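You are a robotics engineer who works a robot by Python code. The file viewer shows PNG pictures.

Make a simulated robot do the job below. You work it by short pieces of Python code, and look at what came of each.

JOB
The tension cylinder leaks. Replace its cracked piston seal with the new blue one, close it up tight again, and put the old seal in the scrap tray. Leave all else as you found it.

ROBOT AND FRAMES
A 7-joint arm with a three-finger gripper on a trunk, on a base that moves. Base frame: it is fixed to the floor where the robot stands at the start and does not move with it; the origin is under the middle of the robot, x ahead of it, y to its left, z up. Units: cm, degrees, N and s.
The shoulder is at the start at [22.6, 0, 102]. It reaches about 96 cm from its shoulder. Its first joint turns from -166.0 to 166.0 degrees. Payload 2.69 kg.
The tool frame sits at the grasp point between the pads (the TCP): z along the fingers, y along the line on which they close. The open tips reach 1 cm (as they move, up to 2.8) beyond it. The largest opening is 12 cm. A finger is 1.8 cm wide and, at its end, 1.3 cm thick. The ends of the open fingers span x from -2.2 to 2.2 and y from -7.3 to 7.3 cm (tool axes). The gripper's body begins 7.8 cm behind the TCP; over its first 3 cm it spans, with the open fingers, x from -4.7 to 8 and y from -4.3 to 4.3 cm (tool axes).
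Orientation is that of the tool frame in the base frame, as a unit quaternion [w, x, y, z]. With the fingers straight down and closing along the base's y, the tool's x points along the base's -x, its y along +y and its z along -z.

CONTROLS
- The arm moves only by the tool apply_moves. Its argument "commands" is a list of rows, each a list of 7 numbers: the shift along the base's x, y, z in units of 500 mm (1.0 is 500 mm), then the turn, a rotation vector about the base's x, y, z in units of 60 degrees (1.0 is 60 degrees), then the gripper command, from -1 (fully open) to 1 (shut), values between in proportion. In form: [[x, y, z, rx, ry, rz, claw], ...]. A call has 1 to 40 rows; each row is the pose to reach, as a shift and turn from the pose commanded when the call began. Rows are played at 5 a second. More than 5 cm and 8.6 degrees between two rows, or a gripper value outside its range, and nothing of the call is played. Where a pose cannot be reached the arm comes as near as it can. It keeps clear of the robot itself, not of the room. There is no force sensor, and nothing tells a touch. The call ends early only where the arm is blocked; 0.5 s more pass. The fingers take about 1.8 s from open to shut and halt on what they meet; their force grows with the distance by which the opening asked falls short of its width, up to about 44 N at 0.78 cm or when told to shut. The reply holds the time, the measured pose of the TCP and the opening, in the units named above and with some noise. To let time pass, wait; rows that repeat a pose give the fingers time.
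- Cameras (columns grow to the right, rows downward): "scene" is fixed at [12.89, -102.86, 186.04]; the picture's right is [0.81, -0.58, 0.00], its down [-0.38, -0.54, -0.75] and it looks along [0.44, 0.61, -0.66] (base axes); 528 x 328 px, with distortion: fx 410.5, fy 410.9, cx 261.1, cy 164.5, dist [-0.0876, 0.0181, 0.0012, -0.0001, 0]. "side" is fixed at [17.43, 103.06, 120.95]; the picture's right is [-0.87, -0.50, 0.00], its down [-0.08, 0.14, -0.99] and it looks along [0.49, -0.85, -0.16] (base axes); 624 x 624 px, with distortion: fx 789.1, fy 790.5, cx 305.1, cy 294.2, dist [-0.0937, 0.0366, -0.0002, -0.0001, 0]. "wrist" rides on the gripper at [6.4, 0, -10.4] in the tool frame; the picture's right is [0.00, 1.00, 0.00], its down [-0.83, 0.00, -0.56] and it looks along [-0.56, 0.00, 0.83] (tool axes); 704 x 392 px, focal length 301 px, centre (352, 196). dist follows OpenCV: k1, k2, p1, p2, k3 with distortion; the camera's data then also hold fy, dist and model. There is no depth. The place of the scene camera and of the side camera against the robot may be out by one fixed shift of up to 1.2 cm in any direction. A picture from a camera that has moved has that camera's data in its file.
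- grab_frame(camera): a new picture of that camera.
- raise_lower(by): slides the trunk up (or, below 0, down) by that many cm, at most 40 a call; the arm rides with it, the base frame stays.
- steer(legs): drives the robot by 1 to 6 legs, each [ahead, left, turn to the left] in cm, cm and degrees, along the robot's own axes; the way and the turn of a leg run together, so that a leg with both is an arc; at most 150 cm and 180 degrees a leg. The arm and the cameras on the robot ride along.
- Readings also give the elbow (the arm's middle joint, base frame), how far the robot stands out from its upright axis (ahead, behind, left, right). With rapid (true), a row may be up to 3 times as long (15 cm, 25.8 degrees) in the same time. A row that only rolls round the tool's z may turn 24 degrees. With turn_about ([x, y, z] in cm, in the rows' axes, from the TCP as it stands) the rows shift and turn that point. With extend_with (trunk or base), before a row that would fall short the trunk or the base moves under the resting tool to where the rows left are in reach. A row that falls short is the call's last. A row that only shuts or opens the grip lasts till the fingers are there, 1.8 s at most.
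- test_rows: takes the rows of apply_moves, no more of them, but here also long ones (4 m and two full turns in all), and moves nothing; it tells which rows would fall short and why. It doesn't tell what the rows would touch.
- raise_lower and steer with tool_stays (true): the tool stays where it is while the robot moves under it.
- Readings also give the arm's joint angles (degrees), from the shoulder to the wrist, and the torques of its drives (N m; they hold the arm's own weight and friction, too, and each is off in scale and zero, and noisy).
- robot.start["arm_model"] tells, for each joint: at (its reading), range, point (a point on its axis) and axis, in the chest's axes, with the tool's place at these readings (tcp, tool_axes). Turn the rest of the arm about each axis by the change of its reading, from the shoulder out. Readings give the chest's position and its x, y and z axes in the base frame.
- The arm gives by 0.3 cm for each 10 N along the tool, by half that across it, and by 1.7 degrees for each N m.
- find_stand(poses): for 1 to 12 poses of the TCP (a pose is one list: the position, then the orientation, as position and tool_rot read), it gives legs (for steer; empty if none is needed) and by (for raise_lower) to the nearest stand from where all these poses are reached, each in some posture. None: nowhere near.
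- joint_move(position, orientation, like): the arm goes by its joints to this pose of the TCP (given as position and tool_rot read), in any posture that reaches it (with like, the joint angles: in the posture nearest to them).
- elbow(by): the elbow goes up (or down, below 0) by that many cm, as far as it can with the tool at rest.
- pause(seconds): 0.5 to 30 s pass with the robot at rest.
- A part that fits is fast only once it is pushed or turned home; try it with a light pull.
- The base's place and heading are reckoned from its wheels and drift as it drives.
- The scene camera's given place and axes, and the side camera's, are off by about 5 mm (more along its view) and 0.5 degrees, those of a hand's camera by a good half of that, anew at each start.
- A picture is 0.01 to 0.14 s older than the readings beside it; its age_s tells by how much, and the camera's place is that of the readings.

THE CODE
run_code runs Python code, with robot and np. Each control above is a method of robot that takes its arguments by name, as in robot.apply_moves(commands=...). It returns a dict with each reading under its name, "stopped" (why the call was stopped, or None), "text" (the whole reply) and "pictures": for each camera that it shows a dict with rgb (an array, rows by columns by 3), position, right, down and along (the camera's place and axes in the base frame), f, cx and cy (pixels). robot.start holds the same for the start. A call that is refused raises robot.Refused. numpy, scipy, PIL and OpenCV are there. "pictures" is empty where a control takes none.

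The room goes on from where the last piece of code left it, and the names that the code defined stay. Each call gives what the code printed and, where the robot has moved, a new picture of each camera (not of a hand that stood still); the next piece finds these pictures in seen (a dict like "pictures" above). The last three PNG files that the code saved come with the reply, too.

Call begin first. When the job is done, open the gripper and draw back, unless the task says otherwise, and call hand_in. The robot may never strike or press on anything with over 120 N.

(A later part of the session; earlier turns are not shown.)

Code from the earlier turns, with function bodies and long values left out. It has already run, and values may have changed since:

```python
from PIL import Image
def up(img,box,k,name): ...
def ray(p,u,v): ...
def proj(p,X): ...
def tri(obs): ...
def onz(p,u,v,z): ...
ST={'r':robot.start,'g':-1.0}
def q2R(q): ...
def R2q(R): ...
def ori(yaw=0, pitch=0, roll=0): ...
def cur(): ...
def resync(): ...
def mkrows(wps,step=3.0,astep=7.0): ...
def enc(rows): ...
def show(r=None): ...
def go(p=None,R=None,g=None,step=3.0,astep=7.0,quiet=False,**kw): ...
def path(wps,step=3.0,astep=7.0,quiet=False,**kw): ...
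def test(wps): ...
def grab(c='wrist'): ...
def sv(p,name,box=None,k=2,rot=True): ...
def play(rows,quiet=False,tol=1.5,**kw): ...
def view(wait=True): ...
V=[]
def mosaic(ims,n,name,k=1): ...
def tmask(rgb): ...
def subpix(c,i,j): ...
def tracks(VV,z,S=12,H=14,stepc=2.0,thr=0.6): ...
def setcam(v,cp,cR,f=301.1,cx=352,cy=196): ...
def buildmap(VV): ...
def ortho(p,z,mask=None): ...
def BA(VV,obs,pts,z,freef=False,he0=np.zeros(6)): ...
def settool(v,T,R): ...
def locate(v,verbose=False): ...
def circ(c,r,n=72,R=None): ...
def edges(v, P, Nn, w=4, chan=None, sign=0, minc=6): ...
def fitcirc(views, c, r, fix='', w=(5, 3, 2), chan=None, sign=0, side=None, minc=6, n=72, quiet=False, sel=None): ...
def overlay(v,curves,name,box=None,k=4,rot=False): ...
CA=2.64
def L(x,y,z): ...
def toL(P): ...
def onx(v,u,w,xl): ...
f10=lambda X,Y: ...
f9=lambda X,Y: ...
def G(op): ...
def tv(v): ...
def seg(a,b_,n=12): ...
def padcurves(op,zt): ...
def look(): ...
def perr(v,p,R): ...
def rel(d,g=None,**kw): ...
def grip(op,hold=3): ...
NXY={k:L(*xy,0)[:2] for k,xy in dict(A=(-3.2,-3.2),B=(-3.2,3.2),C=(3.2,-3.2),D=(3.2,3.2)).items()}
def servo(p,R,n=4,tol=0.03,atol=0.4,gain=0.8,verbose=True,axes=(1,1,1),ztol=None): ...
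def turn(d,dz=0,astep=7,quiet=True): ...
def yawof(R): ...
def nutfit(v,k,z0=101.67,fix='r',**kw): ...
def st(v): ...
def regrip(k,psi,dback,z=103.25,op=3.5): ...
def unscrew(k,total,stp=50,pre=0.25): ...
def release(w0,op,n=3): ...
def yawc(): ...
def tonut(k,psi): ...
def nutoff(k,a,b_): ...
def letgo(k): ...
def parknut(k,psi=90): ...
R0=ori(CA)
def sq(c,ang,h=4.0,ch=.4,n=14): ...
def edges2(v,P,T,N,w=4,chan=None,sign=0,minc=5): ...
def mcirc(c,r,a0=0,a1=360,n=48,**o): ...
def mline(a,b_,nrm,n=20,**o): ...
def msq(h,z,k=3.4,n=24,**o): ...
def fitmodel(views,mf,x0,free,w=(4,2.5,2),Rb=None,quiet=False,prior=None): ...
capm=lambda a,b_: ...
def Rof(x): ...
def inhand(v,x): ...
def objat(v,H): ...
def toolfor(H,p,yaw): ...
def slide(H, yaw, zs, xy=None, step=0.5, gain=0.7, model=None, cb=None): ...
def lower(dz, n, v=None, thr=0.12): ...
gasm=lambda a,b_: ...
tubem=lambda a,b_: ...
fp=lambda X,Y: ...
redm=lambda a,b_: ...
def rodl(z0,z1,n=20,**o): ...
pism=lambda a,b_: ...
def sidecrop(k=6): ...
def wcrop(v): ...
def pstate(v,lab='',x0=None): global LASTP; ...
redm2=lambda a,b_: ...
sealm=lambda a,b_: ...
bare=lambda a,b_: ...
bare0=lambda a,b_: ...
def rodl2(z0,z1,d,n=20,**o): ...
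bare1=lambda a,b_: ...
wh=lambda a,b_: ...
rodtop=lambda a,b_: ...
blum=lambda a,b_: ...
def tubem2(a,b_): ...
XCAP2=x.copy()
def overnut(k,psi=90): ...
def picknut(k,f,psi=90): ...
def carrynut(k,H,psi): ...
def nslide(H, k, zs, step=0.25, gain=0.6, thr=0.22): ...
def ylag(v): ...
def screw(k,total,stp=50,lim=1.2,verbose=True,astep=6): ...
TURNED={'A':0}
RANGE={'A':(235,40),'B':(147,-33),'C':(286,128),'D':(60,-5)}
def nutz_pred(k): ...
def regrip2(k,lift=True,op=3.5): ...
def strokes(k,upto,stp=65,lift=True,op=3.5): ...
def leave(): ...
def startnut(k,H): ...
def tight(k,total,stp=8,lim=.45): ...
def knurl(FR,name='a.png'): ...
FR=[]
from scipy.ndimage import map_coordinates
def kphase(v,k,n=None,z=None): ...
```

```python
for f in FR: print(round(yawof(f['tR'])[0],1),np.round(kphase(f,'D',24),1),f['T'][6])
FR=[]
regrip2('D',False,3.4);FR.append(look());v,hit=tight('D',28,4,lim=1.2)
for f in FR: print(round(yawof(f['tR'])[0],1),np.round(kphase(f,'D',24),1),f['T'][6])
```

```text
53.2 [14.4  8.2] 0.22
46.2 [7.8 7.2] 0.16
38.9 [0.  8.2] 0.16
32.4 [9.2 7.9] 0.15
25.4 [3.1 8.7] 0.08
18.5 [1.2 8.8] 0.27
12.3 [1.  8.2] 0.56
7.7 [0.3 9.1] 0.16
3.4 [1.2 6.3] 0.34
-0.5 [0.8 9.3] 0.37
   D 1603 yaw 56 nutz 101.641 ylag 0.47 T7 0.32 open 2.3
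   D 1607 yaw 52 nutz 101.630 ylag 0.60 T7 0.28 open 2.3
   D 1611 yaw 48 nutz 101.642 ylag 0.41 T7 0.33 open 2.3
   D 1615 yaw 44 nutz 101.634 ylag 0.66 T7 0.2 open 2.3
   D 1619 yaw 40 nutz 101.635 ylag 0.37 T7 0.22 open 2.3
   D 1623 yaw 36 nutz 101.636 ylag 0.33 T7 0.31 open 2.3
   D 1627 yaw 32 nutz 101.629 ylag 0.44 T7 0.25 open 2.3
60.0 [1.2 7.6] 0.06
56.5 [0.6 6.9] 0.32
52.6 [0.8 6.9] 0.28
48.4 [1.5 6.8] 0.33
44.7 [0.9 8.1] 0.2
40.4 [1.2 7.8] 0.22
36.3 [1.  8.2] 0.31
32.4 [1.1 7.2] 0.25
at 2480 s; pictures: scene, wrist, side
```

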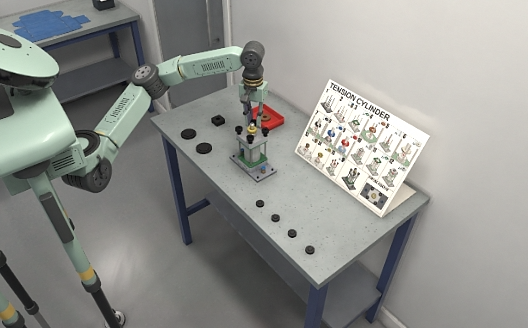

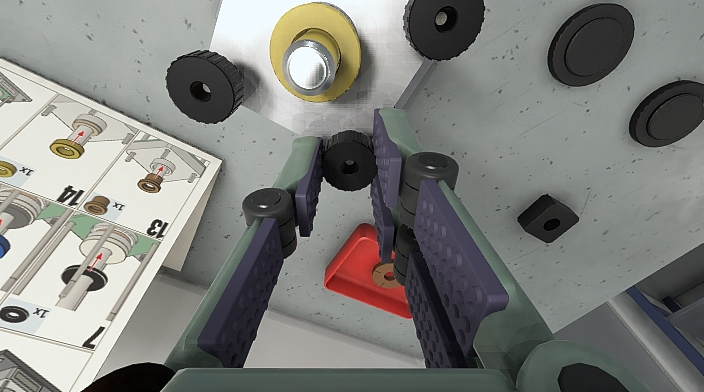

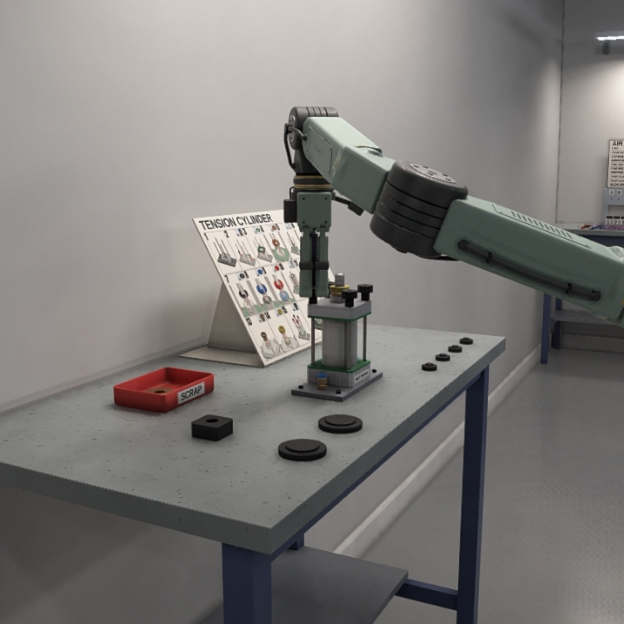

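```python
def gotonut(k):
    hi,lo=RANGE[k];z=101.67+1.58
    go((*NXY[k],109),quiet=True);turn(hi-yawc(),astep=8.4)
    go((*NXY[k]+[0,.08],105.3),ori(hi),step=1.5,quiet=True)
    go((*NXY[k]+[0,.08],z-.08),ori(hi),step=0.7,quiet=True)
    v=servo((*NXY[k],z),ori(hi),tol=.06,atol=.6,ztol=.08)
    return grip(0,5)
def tight2(k,stp=10,need=3,maxs=2):
    hi,lo=RANGE[k];stuck=0
    for s in range(maxs):
        if s: regrip2(k)
        v=look();p0=kphase(v,k,24,101.66)[0];stuck=0
        while yawc()-stp>=lo-.5:
            turn(-stp,astep=4);v=look();TURNED[k]+=stp;p,amp=kphase(v,k,24,101.66)
            d=(p0-p+2.5)%15-2.5;p0=p
            nz=nutfit(v,k,fix='xyr',z0=v['tp'][2]-1.58)[2]
            print('  ',k,TURNED[k],'yaw %.0f'%yawc(),'nut turned %.1f (amp %.1f, ph %.1f)'%(d,amp,p),'nutz %.3f'%nz,'ylag %.2f'%ylag(v),'T7',v['T'][6])
            stuck=stuck+1 if abs(d)<2 else 0
            if stuck>=need: return v,True
    return v,False
grip(3.4,3);rel((0,0,2.2),step=1,quiet=True);go((*ST['p'][:2],109),quiet=True)
print(gotonut('A'))
v,ok=tight2('A');print(ok)
```

```text
servo 2 [0.028, -0.051, -0.005] [-0.24, 0.05, 0.14] 176
2.31
   A 1375 yaw 225 nut turned 9.6 (amp 9.5, ph 6.9) nutz 101.697 ylag 0.16 T7 0.04
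   A 1385 yaw 215 nut turned 10.1 (amp 8.9, ph 11.8) nutz 101.690 ylag 0.09 T7 0.06
   A 1395 yaw 205 nut turned 9.7 (amp 8.9, ph 2.1) nutz 101.674 ylag 0.28 T7 0.18
   A 1405 yaw 195 nut turned 9.9 (amp 8.5, ph 7.2) nutz 101.681 ylag -0.17 T7 0.21
   A 1415 yaw 185 nut turned 10.2 (amp 9.6, ph 12.0) nutz 101.672 ylag 0.21 T7 0.1
   A 1425 yaw 175 nut turned 10.2 (amp 9.2, ph 1.8) nutz 101.667 ylag 0.07 T7 0.12
   A 1435 yaw 165 nut turned 9.7 (amp 8.9, ph 7.2) nutz 101.666 ylag 0.22 T7 0.16
   A 1445 yaw 155 nut turned 10.0 (amp 9.0, ph 12.1) nutz 101.662 ylag 0.22 T7 0.15
   A 1455 yaw 145 nut turned 10.4 (amp 10.1, ph 1.8) nutz 101.670 ylag 0.12 T7 0.13
   A 1465 yaw 135 nut turned 9.1 (amp 9.3, ph 7.6) nutz 101.672 ylag 0.13 T7 0.16
   A 1475 yaw 125 nut turned 10.1 (amp 7.8, ph 12.6) nutz 101.661 ylag -0.16 T7 0.15
   A 1485 yaw 115 nut turned 9.4 (amp 6.7, ph 3.2) nutz 101.662 ylag 0.09 T7 0.18
   A 1495 yaw 105 nut turned 9.8 (amp 7.2, ph 8.4) nutz 101.655 ylag 0.22 T7 0.18
   A 1505 yaw 95 nut turned 9.0 (amp 7.9, ph 14.4) nutz 101.660 ylag 0.12 T7 0.15
   A 1515 yaw 85 nut turned 9.8 (amp 6.7, ph 4.7) nutz 101.662 ylag 0.25 T7 0.23
   A 1525 yaw 75 nut turned 9.6 (amp 6.0, ph 10.1) nutz 101.662 ylag 0.05 T7 0.24
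   A 1535 yaw 65 nut turned 6.4 (amp 5.3, ph 3.7) nutz 101.657 ylag 0.26 T7 0.14
   A 1545 yaw 55 nut turned 2.7 (amp 4.0, ph 1.0) nutz 101.669 ylag 0.01 T7 0.19
   A 1555 yaw 45 nut turned 6.3 (amp 3.7, ph 9.7) nutz 101.660 ylag -0.00 T7 0.17
   A 1565 yaw 225 nut turned 2.4 (amp 8.1, ph 9.2) nutz 101.666 ylag -0.03 T7 0.13
   A 1575 yaw 215 nut turned 6.6 (amp 8.5, ph 2.6) nutz 101.649 ylag 0.03 T7 0.21
   A 1585 yaw 205 nut turned 9.1 (amp 7.9, ph 8.6) nutz 101.644 ylag 0.21 T7 0.2
   A 1595 yaw 195 nut turned 9.5 (amp 9.6, ph 14.1) nutz 101.642 ylag 0.31 T7 0.22
   A 1605 yaw 185 nut turned 2.3 (amp 9.0, ph 11.7) nutz 101.628 ylag 0.08 T7 0.09
   A 1615 yaw 175 nut turned -0.4 (amp 8.0, ph 12.1) nutz 101.642 ylag 0.57 T7 0.29
   A 1625 yaw 165 nut turned -0.6 (amp 8.7, ph 12.7) nutz 101.646 ylag 0.58 T7 0.28
   A 1635 yaw 155 nut turned 0.4 (amp 8.7, ph 12.2) nutz 101.635 ylag 0.46 T7 0.26
True
at 2549 s; pictures: scene, wrist, side
```

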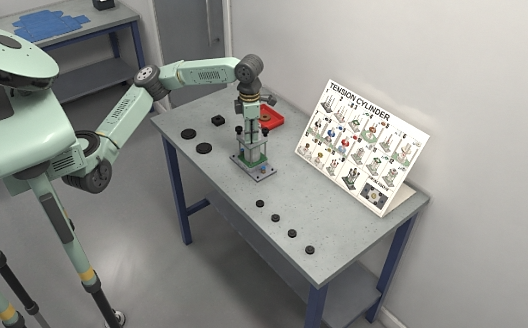

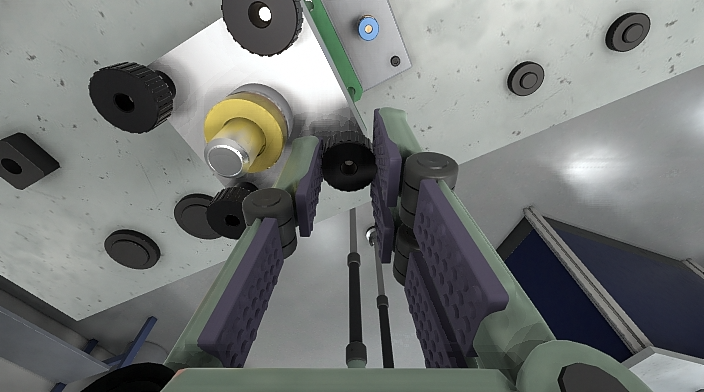

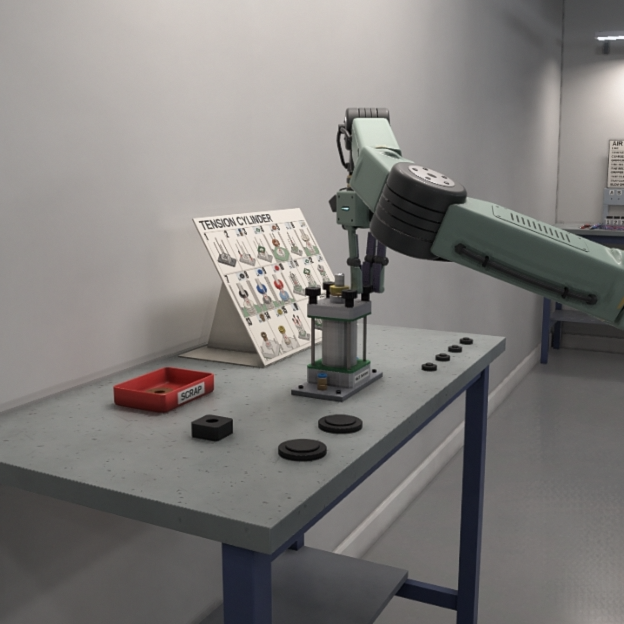

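```python
CDIR={'A':47.64,'B':-42.36,'C':137.64,'D':227.64}
def offc(k,yaw): return abs((yaw-90-CDIR[k]+180)%360-180)
def finish(k,stp=10):
    hi,lo=RANGE[k];v=look();p0=kphase(v,k,24,101.64)[0]
    while offc(k,yawc())<42 and yawc()-stp>=lo-.5:
        turn(-stp,astep=4);v=look();p,amp=kphase(v,k,24,101.64);d=(p0-p+2.5)%15-2.5;p0=p
        print('  ',k,'yaw %.0f'%yawc(),'nut turned %.1f (amp %.1f, ph %.1f)'%(d,amp,p),'ylag %.2f'%ylag(v),'T7',v['T'][6])
    assert offc(k,yawc())>=37
    grip(3.4,3);v=look();print('released ph',np.round(kphase(v,k,24,101.64),1),nutfit(v,k,fix='xyr')[2].round(3))
    rel((0,0,2.2),step=1,quiet=True);go((*ST['p'][:2],109),quiet=True)
finish('A')
print(gotonut('B'))
v,ok=tight2('B',maxs=3);print(ok)
```

```text
A yaw 145 nut turned -0.3 (amp 8.4, ph 12.3) ylag 0.81 T7 0.58
   A yaw 135 nut turned 0.1 (amp 9.2, ph 12.3) ylag 0.68 T7 0.34
   A yaw 125 nut turned -0.5 (amp 9.5, ph 12.8) ylag 0.68 T7 0.31
   A yaw 115 nut turned 0.5 (amp 7.9, ph 12.3) ylag 0.46 T7 0.3
   A yaw 105 nut turned 0.4 (amp 7.7, ph 11.9) ylag 0.19 T7 0.34
   A yaw 95 nut turned 0.4 (amp 9.0, ph 11.6) ylag 0.17 T7 0.25
released ph [12.8  7.4] 101.644
  servo 1 [0.02, -0.028, 0.011] [-0.25, 0.27, 0.06] 165
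2.32
   B 1375 yaw 137 nut turned 10.2 (amp 9.5, ph 1.4) nutz 101.675 ylag 0.17 T7 0.14
   B 1385 yaw 127 nut turned 9.7 (amp 9.7, ph 6.7) nutz 101.664 ylag 0.13 T7 0.04
   B 1395 yaw 117 nut turned 10.5 (amp 8.1, ph 11.2) nutz 101.666 ylag -0.03 T7 0.1
   B 1405 yaw 107 nut turned 9.5 (amp 8.7, ph 1.7) nutz 101.671 ylag 0.09 T7 0.1
   B 1415 yaw 97 nut turned 9.8 (amp 7.2, ph 6.9) nutz 101.663 ylag 0.12 T7 0.08
   B 1425 yaw 87 nut turned 10.6 (amp 6.8, ph 11.3) nutz 101.660 ylag 0.24 T7 0.1
   B 1435 yaw 77 nut turned 9.5 (amp 6.7, ph 1.8) nutz 101.633 ylag 0.25 T7 0.11
   B 1445 yaw 67 nut turned 10.2 (amp 7.1, ph 6.6) nutz 101.649 ylag 0.23 T7 0.08
   B 1455 yaw 57 nut turned 10.2 (amp 6.9, ph 11.5) nutz 101.655 ylag -0.10 T7 0.19
   B 1465 yaw 47 nut turned 10.3 (amp 6.6, ph 1.2) nutz 101.638 ylag 0.19 T7 0.09
   B 1475 yaw 37 nut turned 10.0 (amp 7.9, ph 6.1) nutz 101.649 ylag 0.30 T7 0.14
   B 1485 yaw 27 nut turned 9.8 (amp 9.9, ph 11.3) nutz 101.649 ylag 0.22 T7 0.11
   B 1495 yaw 17 nut turned 9.5 (amp 10.0, ph 1.8) nutz 101.643 ylag 0.18 T7 0.12
   B 1505 yaw 7 nut turned 9.8 (amp 10.2, ph 7.0) nutz 101.641 ylag 0.22 T7 0.07
   B 1515 yaw -3 nut turned 11.2 (amp 8.5, ph 10.9) nutz 101.642 ylag -0.14 T7 0.0
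   B 1525 yaw -13 nut turned 9.0 (amp 7.7, ph 1.8) nutz 101.637 ylag 0.23 T7 0.14
   B 1535 yaw -23 nut turned 9.7 (amp 6.1, ph 7.1) nutz 101.642 ylag 0.29 T7 0.1
   B 1545 yaw -33 nut turned 10.1 (amp 8.1, ph 12.0) nutz 101.645 ylag 0.17 T7 0.22
   B 1555 yaw 137 nut turned 10.2 (amp 8.8, ph 1.9) nutz 101.644 ylag 0.26 T7 0.16
   B 1565 yaw 127 nut turned 9.1 (amp 9.4, ph 7.9) nutz 101.624 ylag 0.18 T7 0.21
   B 1575 yaw 117 nut turned 3.2 (amp 8.2, ph 4.7) nutz 101.637 ylag 0.68 T7 0.29
   B 1585 yaw 107 nut turned 0.5 (amp 7.0, ph 4.1) nutz 101.637 ylag 0.52 T7 0.33
   B 1595 yaw 97 nut turned -0.4 (amp 7.0, ph 4.5) nutz 101.639 ylag 0.72 T7 0.24
   B 1605 yaw 87 nut turned 0.7 (amp 6.3, ph 3.8) nutz 101.637 ylag 0.45 T7 0.36
True
at 2617 s; pictures: scene, wrist, side
```

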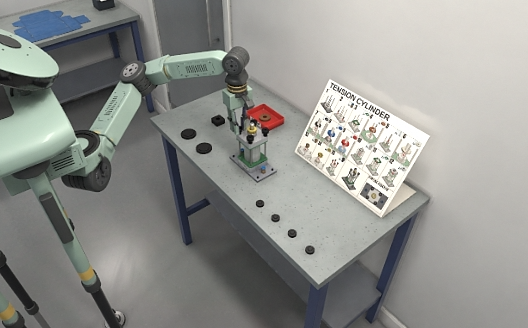

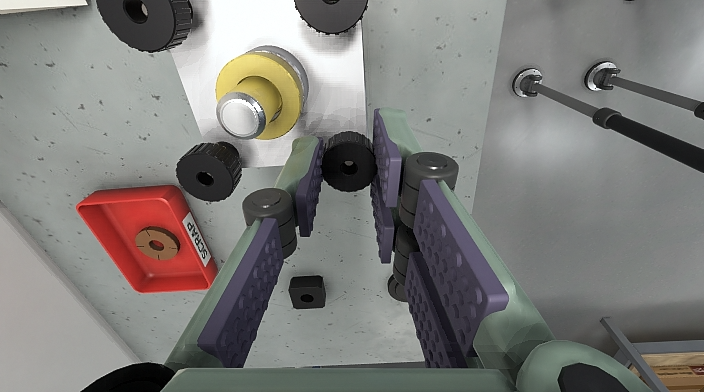

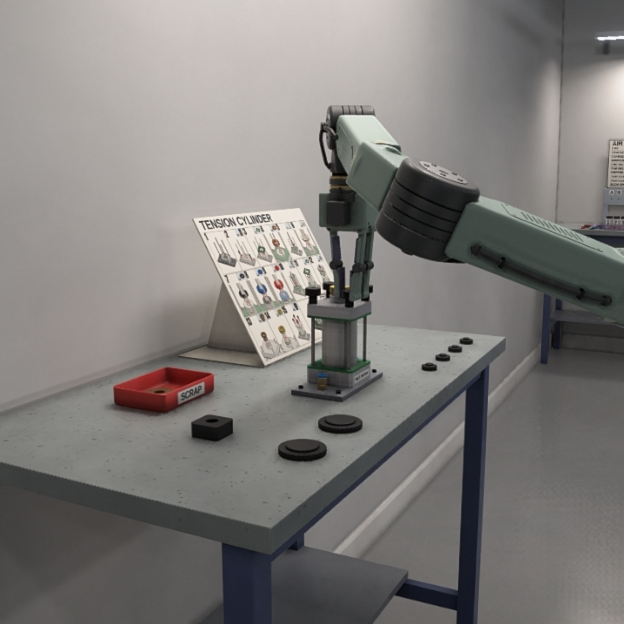

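```python
print(offc('B',yawc()))
grip(3.4,3);v=look();print('released ph',np.round(kphase(v,'B',24,101.64),1),nutfit(v,'B',fix='xyr')[2].round(3))
rel((0,0,2.2),step=1,quiet=True);go((*ST['p'][:2],109),quiet=True)
print(gotonut('C'))
v,ok=tight2('C',maxs=3);print(ok,yawc(),offc('C',yawc()))
```

```text
39.360000000000014
released ph [4.2 6.2] 101.648
  servo 1 [-0.011, -0.001, -0.012] [-0.14, -0.31, 0.05] 222
2.34
   C 1375 yaw 276 nut turned 9.6 (amp 8.7, ph 9.1) nutz 101.682 ylag 0.19 T7 0.06
   C 1385 yaw 266 nut turned 10.1 (amp 9.7, ph 14.0) nutz 101.698 ylag 0.12 T7 0.07
   C 1395 yaw 256 nut turned 9.8 (amp 9.7, ph 4.2) nutz 101.684 ylag 0.16 T7 0.09
   C 1405 yaw 246 nut turned 10.2 (amp 9.1, ph 9.1) nutz 101.700 ylag 0.05 T7 0.08
   C 1415 yaw 236 nut turned 9.7 (amp 9.5, ph 14.4) nutz 101.682 ylag 0.17 T7 0.13
   C 1425 yaw 226 nut turned 10.1 (amp 8.5, ph 4.3) nutz 101.676 ylag 0.29 T7 0.16
   C 1435 yaw 216 nut turned 10.2 (amp 10.2, ph 9.1) nutz 101.672 ylag 0.28 T7 0.13
   C 1445 yaw 206 nut turned 10.3 (amp 10.2, ph 13.8) nutz 101.674 ylag -0.11 T7 -0.01
   C 1455 yaw 196 nut turned 9.4 (amp 11.7, ph 4.4) nutz 101.668 ylag 0.11 T7 0.1
   C 1465 yaw 186 nut turned 11.0 (amp 11.2, ph 8.4) nutz 101.660 ylag -0.13 T7 0.07
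   C 1475 yaw 176 nut turned 9.6 (amp 11.5, ph 13.8) nutz 101.665 ylag 0.16 T7 0.1
   C 1485 yaw 166 nut turned 10.5 (amp 9.9, ph 3.3) nutz 101.667 ylag -0.18 T7 0.1
   C 1495 yaw 156 nut turned 9.4 (amp 9.4, ph 8.9) nutz 101.678 ylag 0.22 T7 0.14
   C 1505 yaw 146 nut turned 10.4 (amp 6.6, ph 13.5) nutz 101.673 ylag -0.04 T7 0.11
   C 1515 yaw 136 nut turned 8.9 (amp 5.3, ph 4.6) nutz 101.658 ylag 0.16 T7 0.14
   C 1525 yaw 276 nut turned 10.0 (amp 8.3, ph 8.8) nutz 101.672 ylag 0.07 T7 0.14
   C 1535 yaw 266 nut turned 1.1 (amp 9.6, ph 7.7) nutz 101.684 ylag 0.70 T7 0.44
   C 1545 yaw 256 nut turned -0.2 (amp 9.8, ph 7.9) nutz 101.656 ylag 0.64 T7 0.3
   C 1555 yaw 246 nut turned -0.3 (amp 7.6, ph 8.2) nutz 101.666 ylag 0.53 T7 0.33
True 246.0 18.360000000000014
at 2671 s; pictures: scene, wrist, side
```

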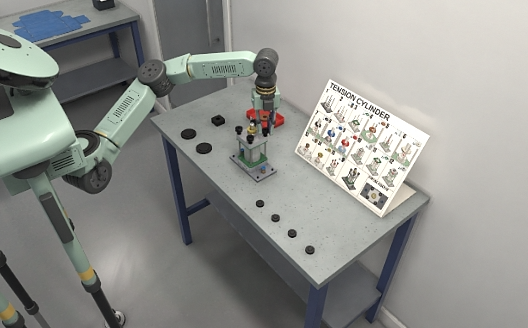

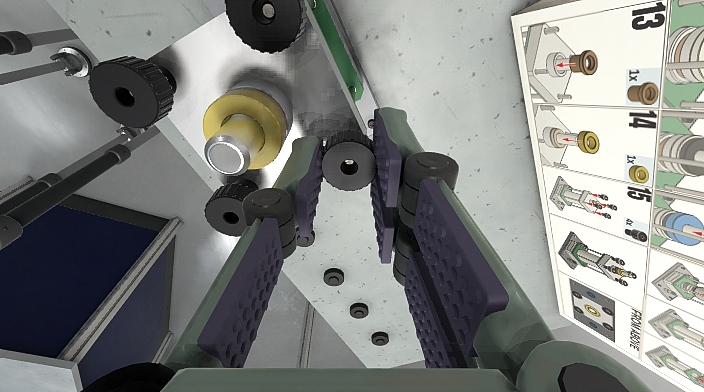

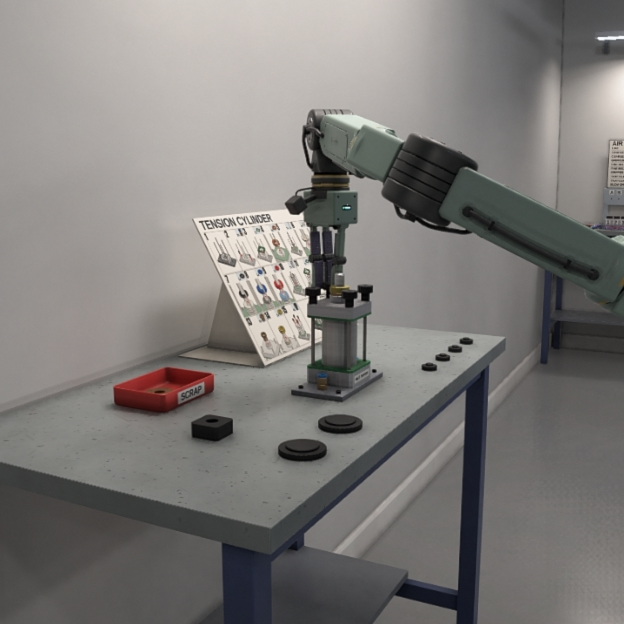

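```python
finish('C')
go((76.17,-9.46,109),quiet=True);turn(CA-yawc(),astep=8.4)
print([(i,np.round(q.get('tp',q['tcp']),1).tolist(),round(yawof(q['tR'])[0]) if 'tR' in q else None,q.get('open')) for i,q in enumerate(V)])
go((76.17,-9.46,109),R0,g=-1,quiet=True);grip(12,6)
v=look();VE=[v]
for q in [V[1],V[2],v]:
    if 'tp' not in q: q=locate(q)
    x=fitmodel([q],capm,XCAP2,'x y z rx ry rz')
    print([round(float(nutfit(q,k,fix='xyr')[2]),3) for k in 'ABCD'])
a=overlay(v,[],None,(262,10,442,200),4,True);b=overlay(V[1],[],None,(262,10,442,200),4,True)
Image.fromarray(np.hstack([a,b])).save('a.png')
```

```text
C yaw 236 nut turned 0.4 (amp 8.1, ph 7.6) ylag 0.31 T7 0.29
   C yaw 226 nut turned -0.1 (amp 8.9, ph 7.7) ylag -0.22 T7 0.07
   C yaw 216 nut turned -0.3 (amp 11.0, ph 8.1) ylag 0.38 T7 0.32
   C yaw 206 nut turned 0.1 (amp 9.5, ph 8.0) ylag 0.48 T7 0.27
   C yaw 196 nut turned 0.6 (amp 9.5, ph 7.4) ylag 0.83 T7 0.29
   C yaw 186 nut turned -0.7 (amp 10.7, ph 8.1) ylag 0.80 T7 0.46
   C yaw 176 nut turned 0.2 (amp 11.7, ph 7.9) ylag 0.73 T7 0.26
released ph [7.9 9. ] 101.65
[(0, [72.0, -9.1, 109.1], 0, 11.98), (1, [76.0, -9.0, 108.5], 0, 11.98), (2, [75.9, -9.2, 108.5], 45, 11.98), (3, [76.0, -9.1, 108.6], 90, 11.98), (4, [76.0, -9.1, 108.5], 135, 11.98), (5, [76.0, -9.1, 108.5], 180, 11.98), (6, [76.0, -9.2, 108.6], -135, 11.98), (7, [76.0, -9.2, 108.6], -90, 11.98), (8, [69.9, -9.2, 106.0], 0, 11.98), (9, [67.1, -9.1, 102.0], 0, 11.98), (10, [64.0, -9.2, 96.9], 0, 11.98), (11, [63.9, -22.1, 103.1], 0, 11.98), (12, [68.0, -28.2, 100.0], 0, 11.98), (13, [68.1, -36.0, 96.0], 0, 11.98), (14, [66.8, -46.0, 95.9], 0, 11.98), (15, [67.9, -36.0, 96.0], 60, 11.98), (16, [70.0, -28.1, 100.1], 120, 11.98), (17, [70.1, 9.8, 103.1], 0, 11.98), (18, [67.9, 16.0, 97.2], 0,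 11.98), (19, [78.8, 19.9, 97.0], 0, 11.98), (20, [82.1, 9.9, 100.2], 0, 11.98), (21, [74.0, 13.8, 100.0], 90, 11.98), (22, [72.0, 11.8, 100.0], 180, 11.98)]
fit [76.177, -9.455, 99.127, 0.115, 0.061, 2.588, 0.0, 0.0] n 99 med 0.15
[101.664, 101.668, 101.653, 101.657]
fit [76.175, -9.458, 99.146, -0.037, 0.02, 2.751, 0.0, 0.0] n 100 med 0.08
[101.667, 101.66, 101.665, 101.665]
fit [76.134, -9.456, 99.122, 0.031, 0.094, 2.133, 0.0, 0.0] n 103 med 0.17
[101.62, 101.645, 101.64, 101.637]
at 2694 s; pictures: scene, wrist, side, a.png
```

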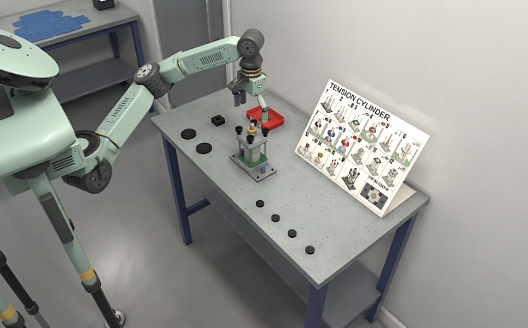

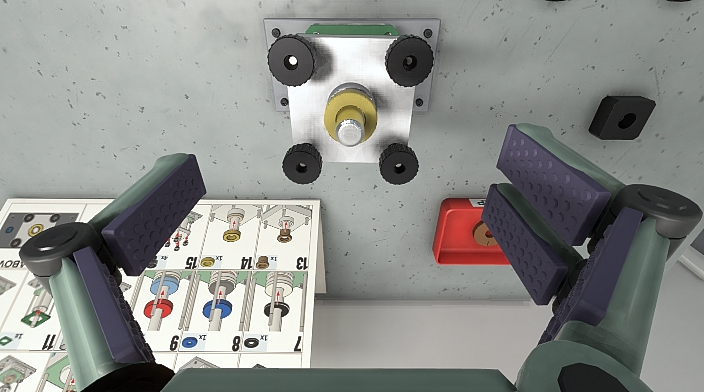

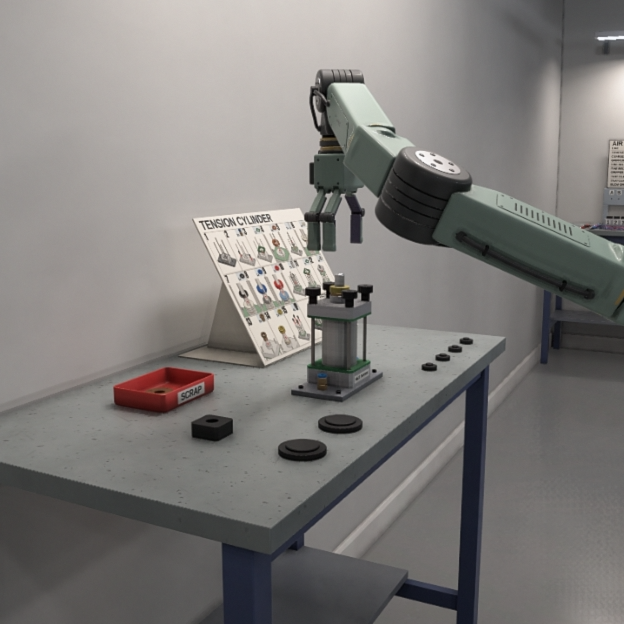

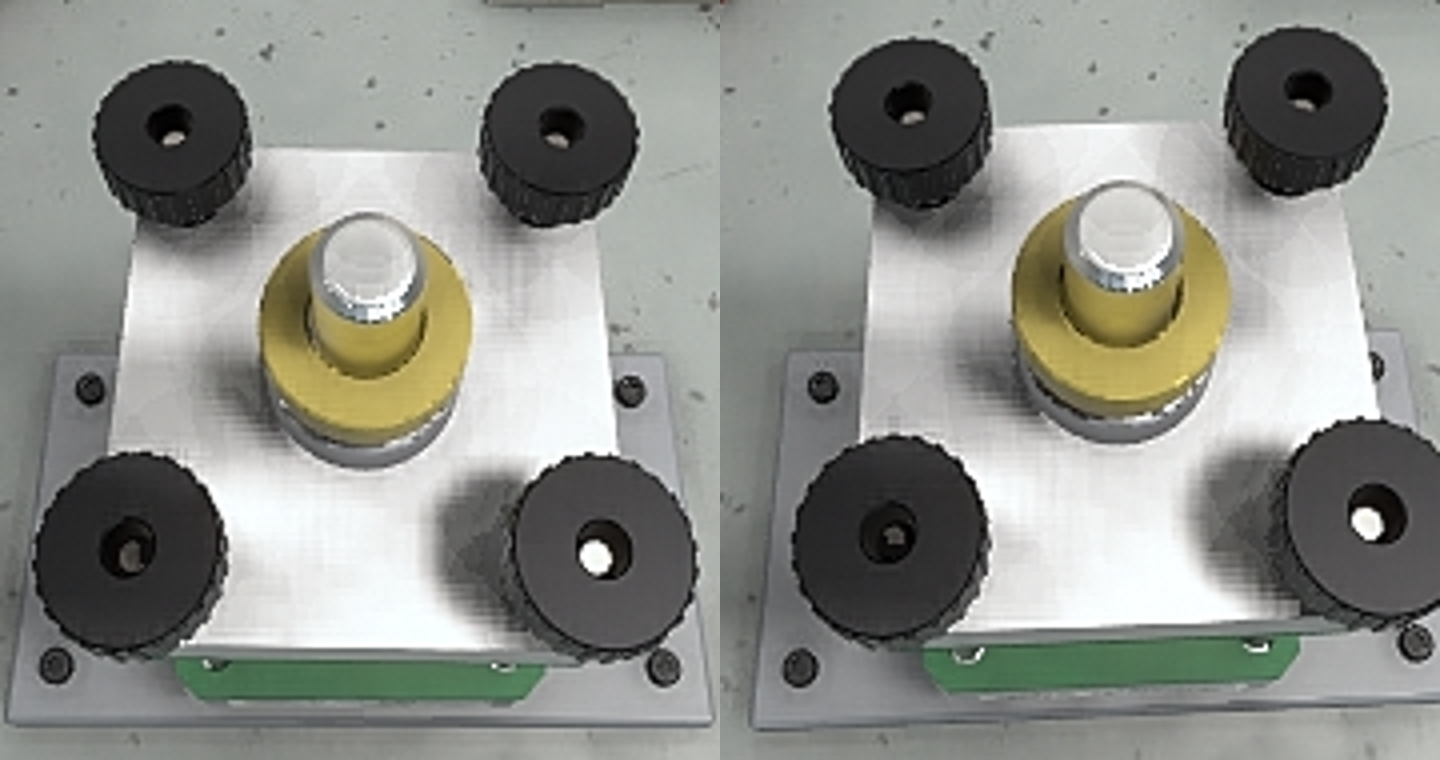

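```python
grip(3.5,7)
for k in 'DAB':
    print(k,gotonut(k))
    v,ok=tight2(k,stp=8,need=3,maxs=1);print(ok,yawc(),offc(k,yawc()))
    finish(k)
```

```text
servo 1 [-0.01, -0.04, 0.042] [0.2, 0.01, 0.11] 207
D 2.28
   D 1635 yaw 52 nut turned 0.7 (amp 6.6, ph 0.7) nutz 101.637 ylag 0.57 T7 0.33
   D 1643 yaw 44 nut turned -0.2 (amp 8.3, ph 0.9) nutz 101.632 ylag 0.32 T7 0.24
   D 1651 yaw 36 nut turned -0.2 (amp 8.9, ph 1.1) nutz 101.627 ylag 0.44 T7 0.28
True 36.00000000000001 78.36000000000001
released ph [1.3 7.3] 101.627
  servo 0 [0.022, 0.0, 0.0] [-0.32, -0.11, 0.13] 179
A 2.32
   A 1643 yaw 227 nut turned -0.3 (amp 8.8, ph 12.9) nutz 101.636 ylag 0.36 T7 0.24
   A 1651 yaw 219 nut turned 0.1 (amp 7.6, ph 12.8) nutz 101.651 ylag 0.46 T7 0.35
   A 1659 yaw 211 nut turned 0.1 (amp 10.0, ph 12.7) nutz 101.637 ylag 0.60 T7 0.25
True 210.99999999999997 73.35999999999996
released ph [12.7  9. ] 101.639
  servo 2 [0.021, 0.055, 0.018] [-0.11, 0.45, 0.11] 172
B 2.31
   B 1613 yaw 139 nut turned 0.8 (amp 8.6, ph 3.9) nutz 101.655 ylag 0.81 T7 0.28
   B 1621 yaw 131 nut turned -0.4 (amp 7.4, ph 4.3) nutz 101.644 ylag 0.32 T7 0.25
   B 1629 yaw 123 nut turned -0.2 (amp 9.1, ph 4.5) nutz 101.622 ylag 0.81 T7 0.44
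True 122.99999999999996 75.35999999999996
released ph [4.4 8.2] 101.633
at 2750 s; pictures: scene, wrist, side
```

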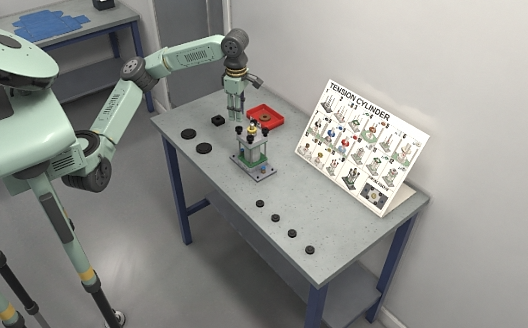

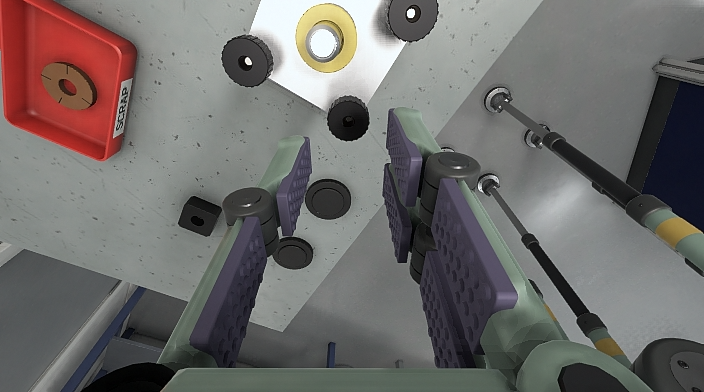

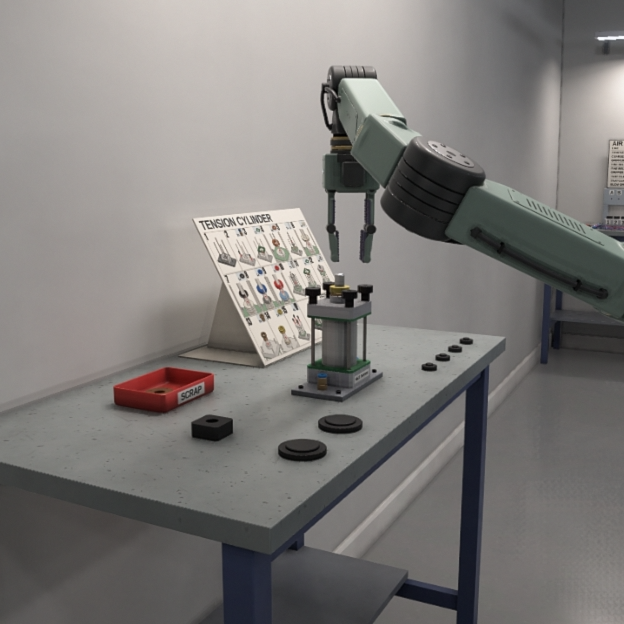

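```python
go((70,-9.2,110),quiet=True);turn(0-yawc(),astep=8.4)
R10=V[10]['cR'];print(yawof(R10),V[10]['cp'])
wps=[((64,-9.2,108),ori(0),-1),((62,-9.2,102),R10,-1),(V[10]['cp'],R10,-1)]
print(test(wps)['text'])
path(wps,step=2.5,quiet=True);grip(12,3)
v=look();st(v)
a=overlay(v,[],None,(240,40,460,330),3,True);b=overlay(V[10],[],None,(240,40,460,330),3,True)
Image.fromarray(np.hstack([a,b])).save('a.png')
wps=[((58,-9,103),R10,-1),((52,-5,112),ori(0,20),-1)]
print(test(wps)['text'])
path(wps,step=2.5)
robot.pause(seconds=2)
sc=grab('scene');sd=grab('side');P0=robot.start['pictures']
Image.fromarray(np.hstack([overlay(sc,[],None,(140,70,440,300),3),overlay(P0['scene'],[],None,(140,70,440,300),3)])).save('b.png')
Image.fromarray(np.vstack([overlay(sd,[],None,(90,200,520,480),3),overlay(P0['side'],[],None,(90,200,520,480),3)])).save('c.png')
```

```text
[  0. -35.   0.] [64. -9. 97.]
every row is in reach
every row is in reach
tp [63.99 -8.98 97.05] cmd [64. -9. 97.] ypr [ -0.05 -34.84  -0.53] cyaw 0.0 T [ 0.24  8.99 -6.5  -4.41  0.82 -0.03  0.12] op 12.0
every row is in reach
every row is in reach
t 2760.5 p [ 52.11  -5.06 111.95] err [ 0.11 -0.06 -0.05] ypr [ -0.08 -20.04  -0.22] open 12.0 J [-61.6, 110.9, 38.6, 128.3, 59.6, 108.0, 100.3] T [0.24, 8.14, -4.35, -7.23, 0.42, 0.11, 0.06] elb [39.9, 27.64, 118.88] stop None
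at 2762 s; pictures: scene, wrist, side, a.png, b.png, c.png
```

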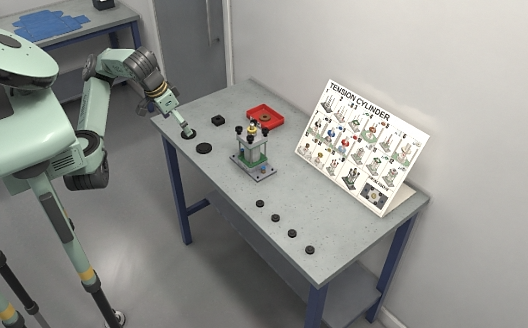

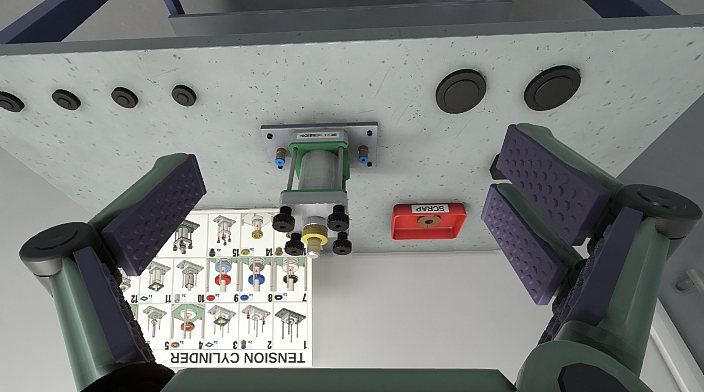

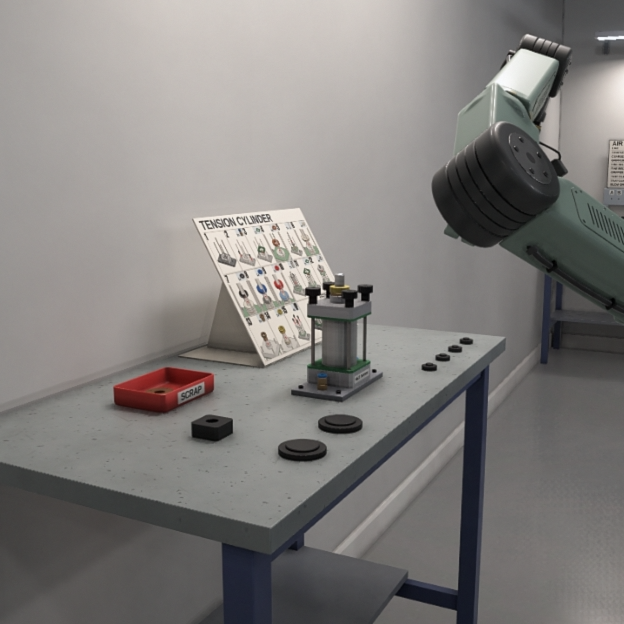

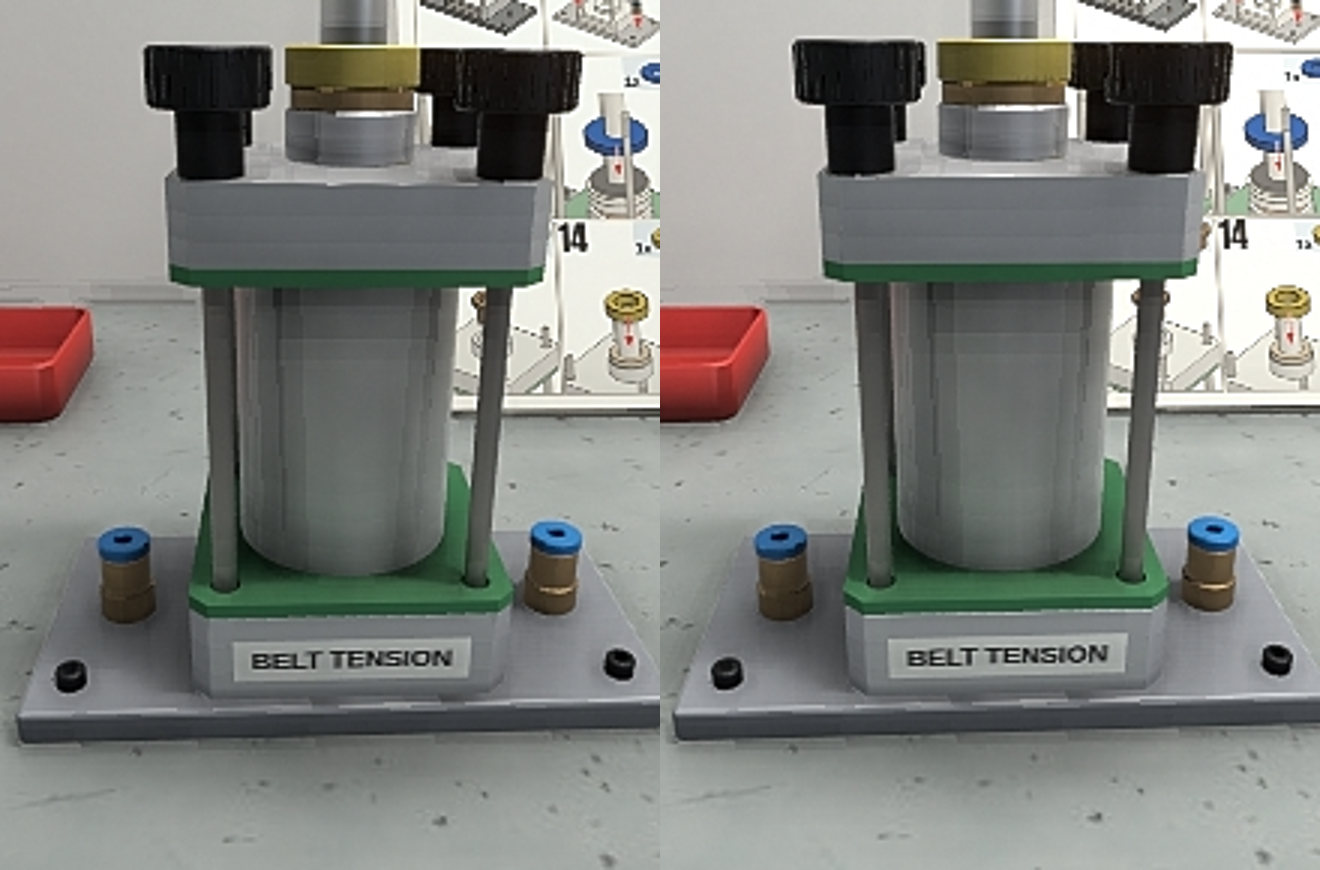

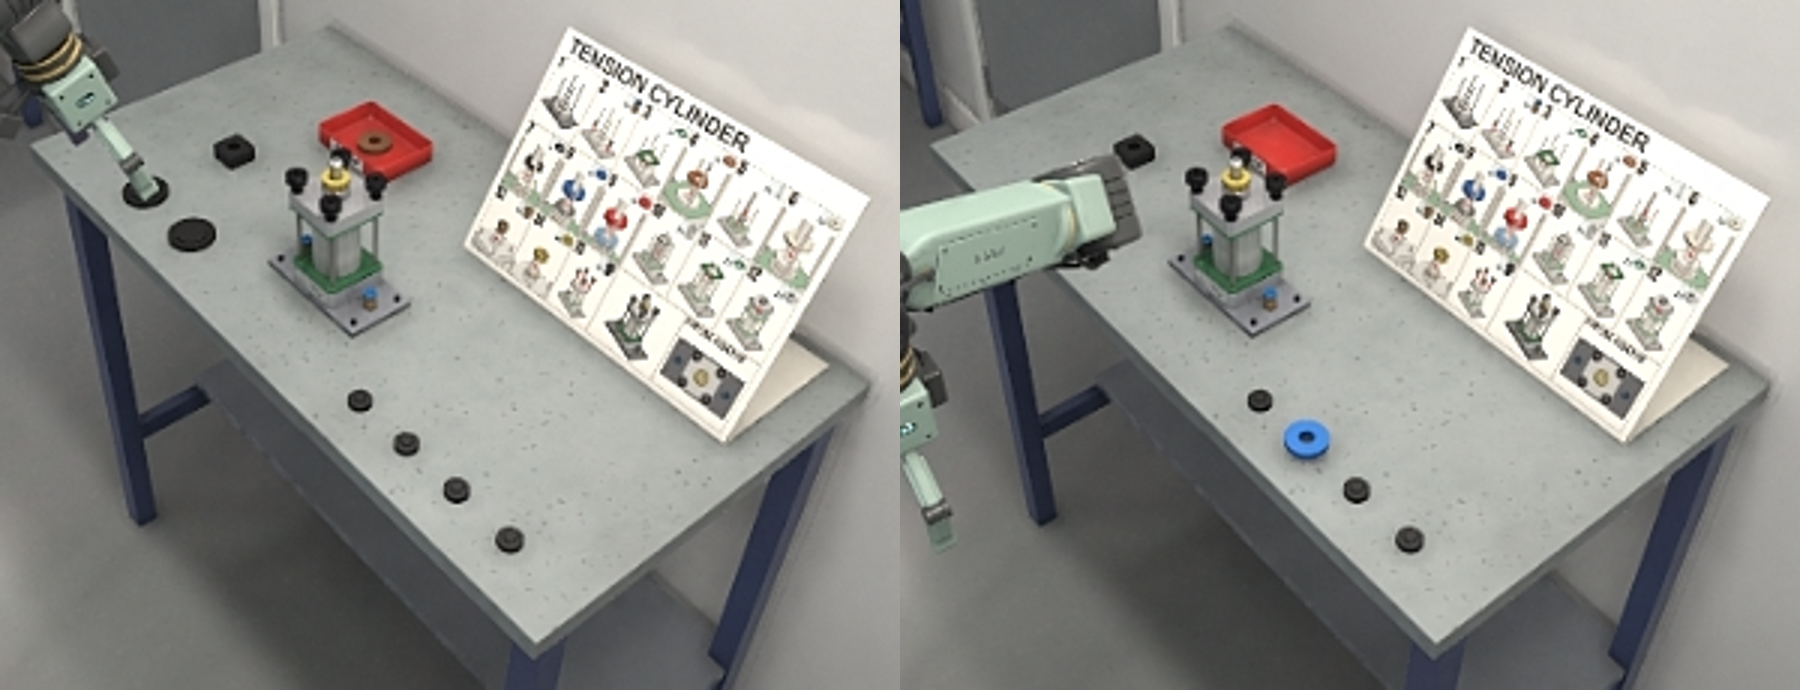

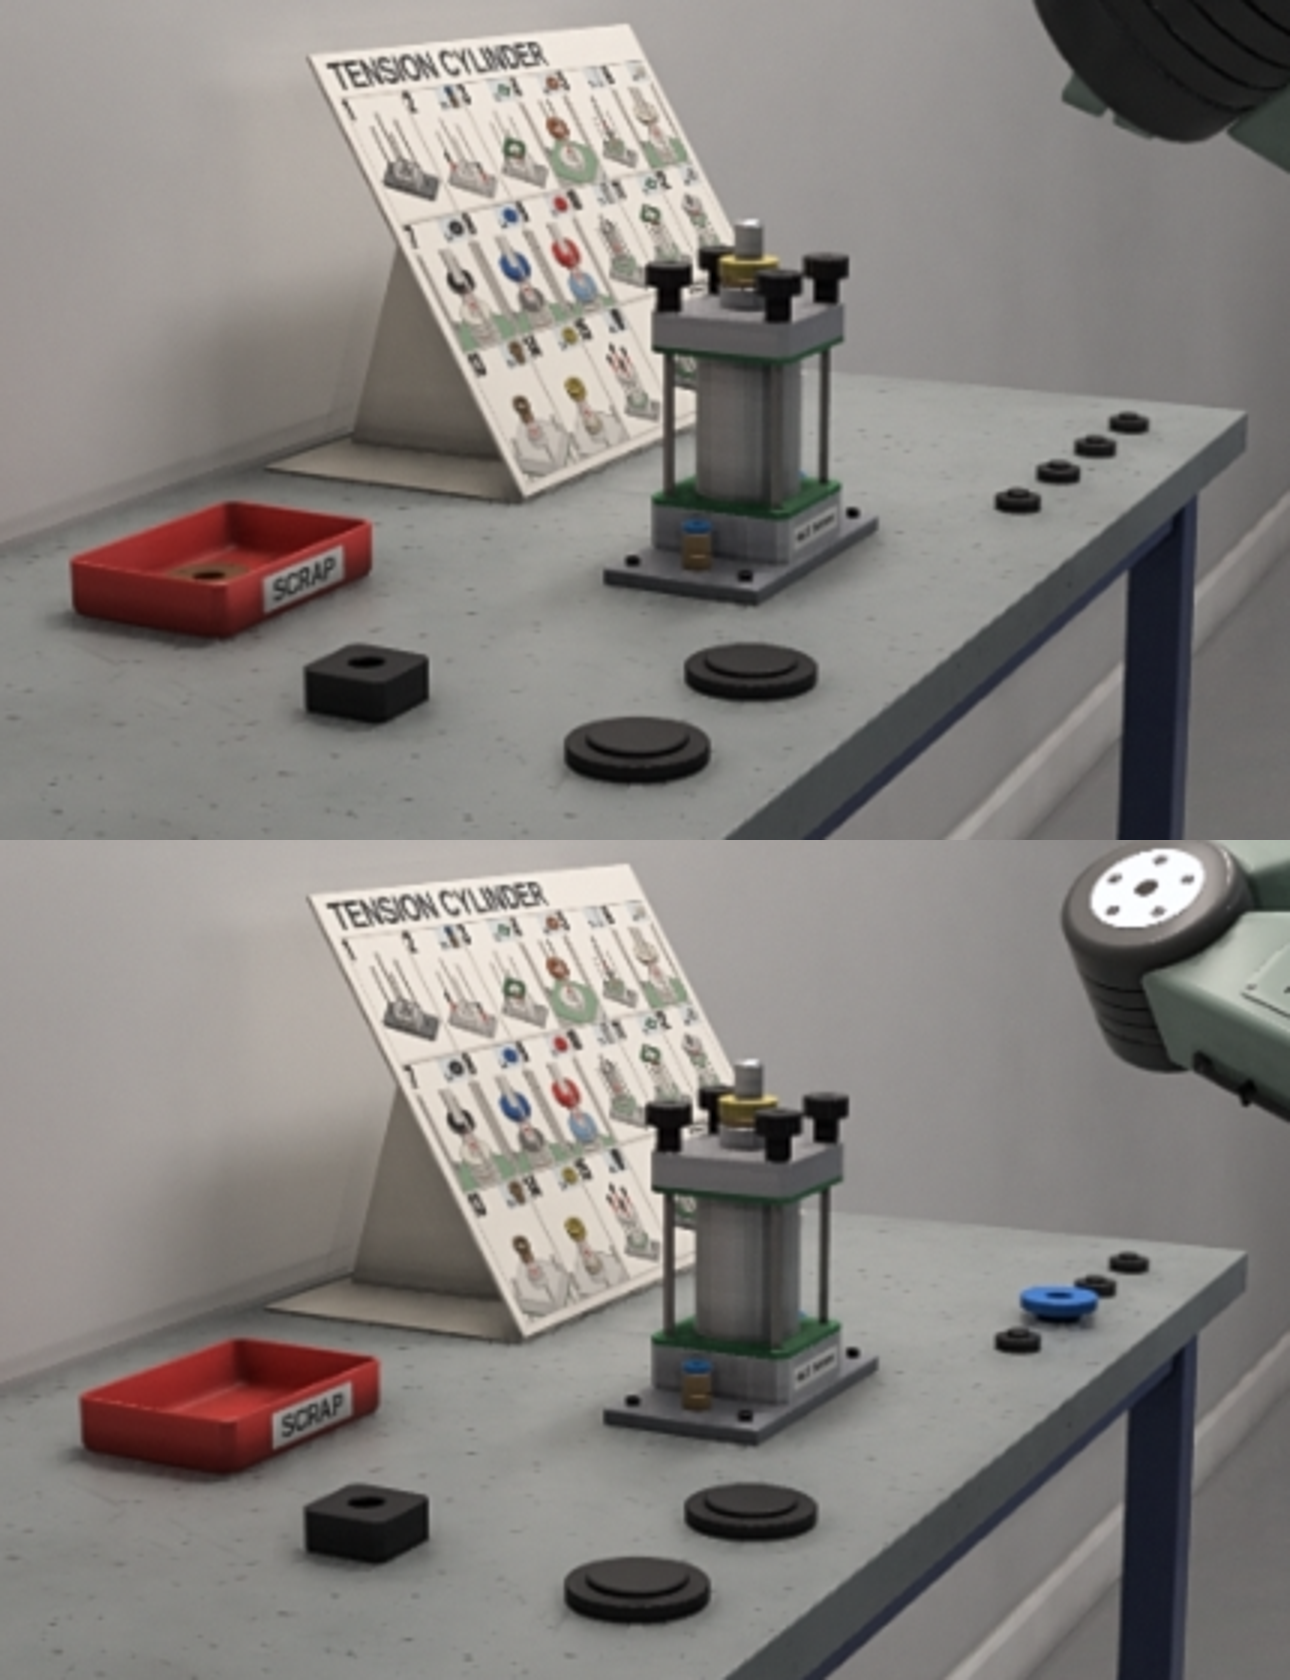

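Request:
hand_in()

```text
Handed in.
```

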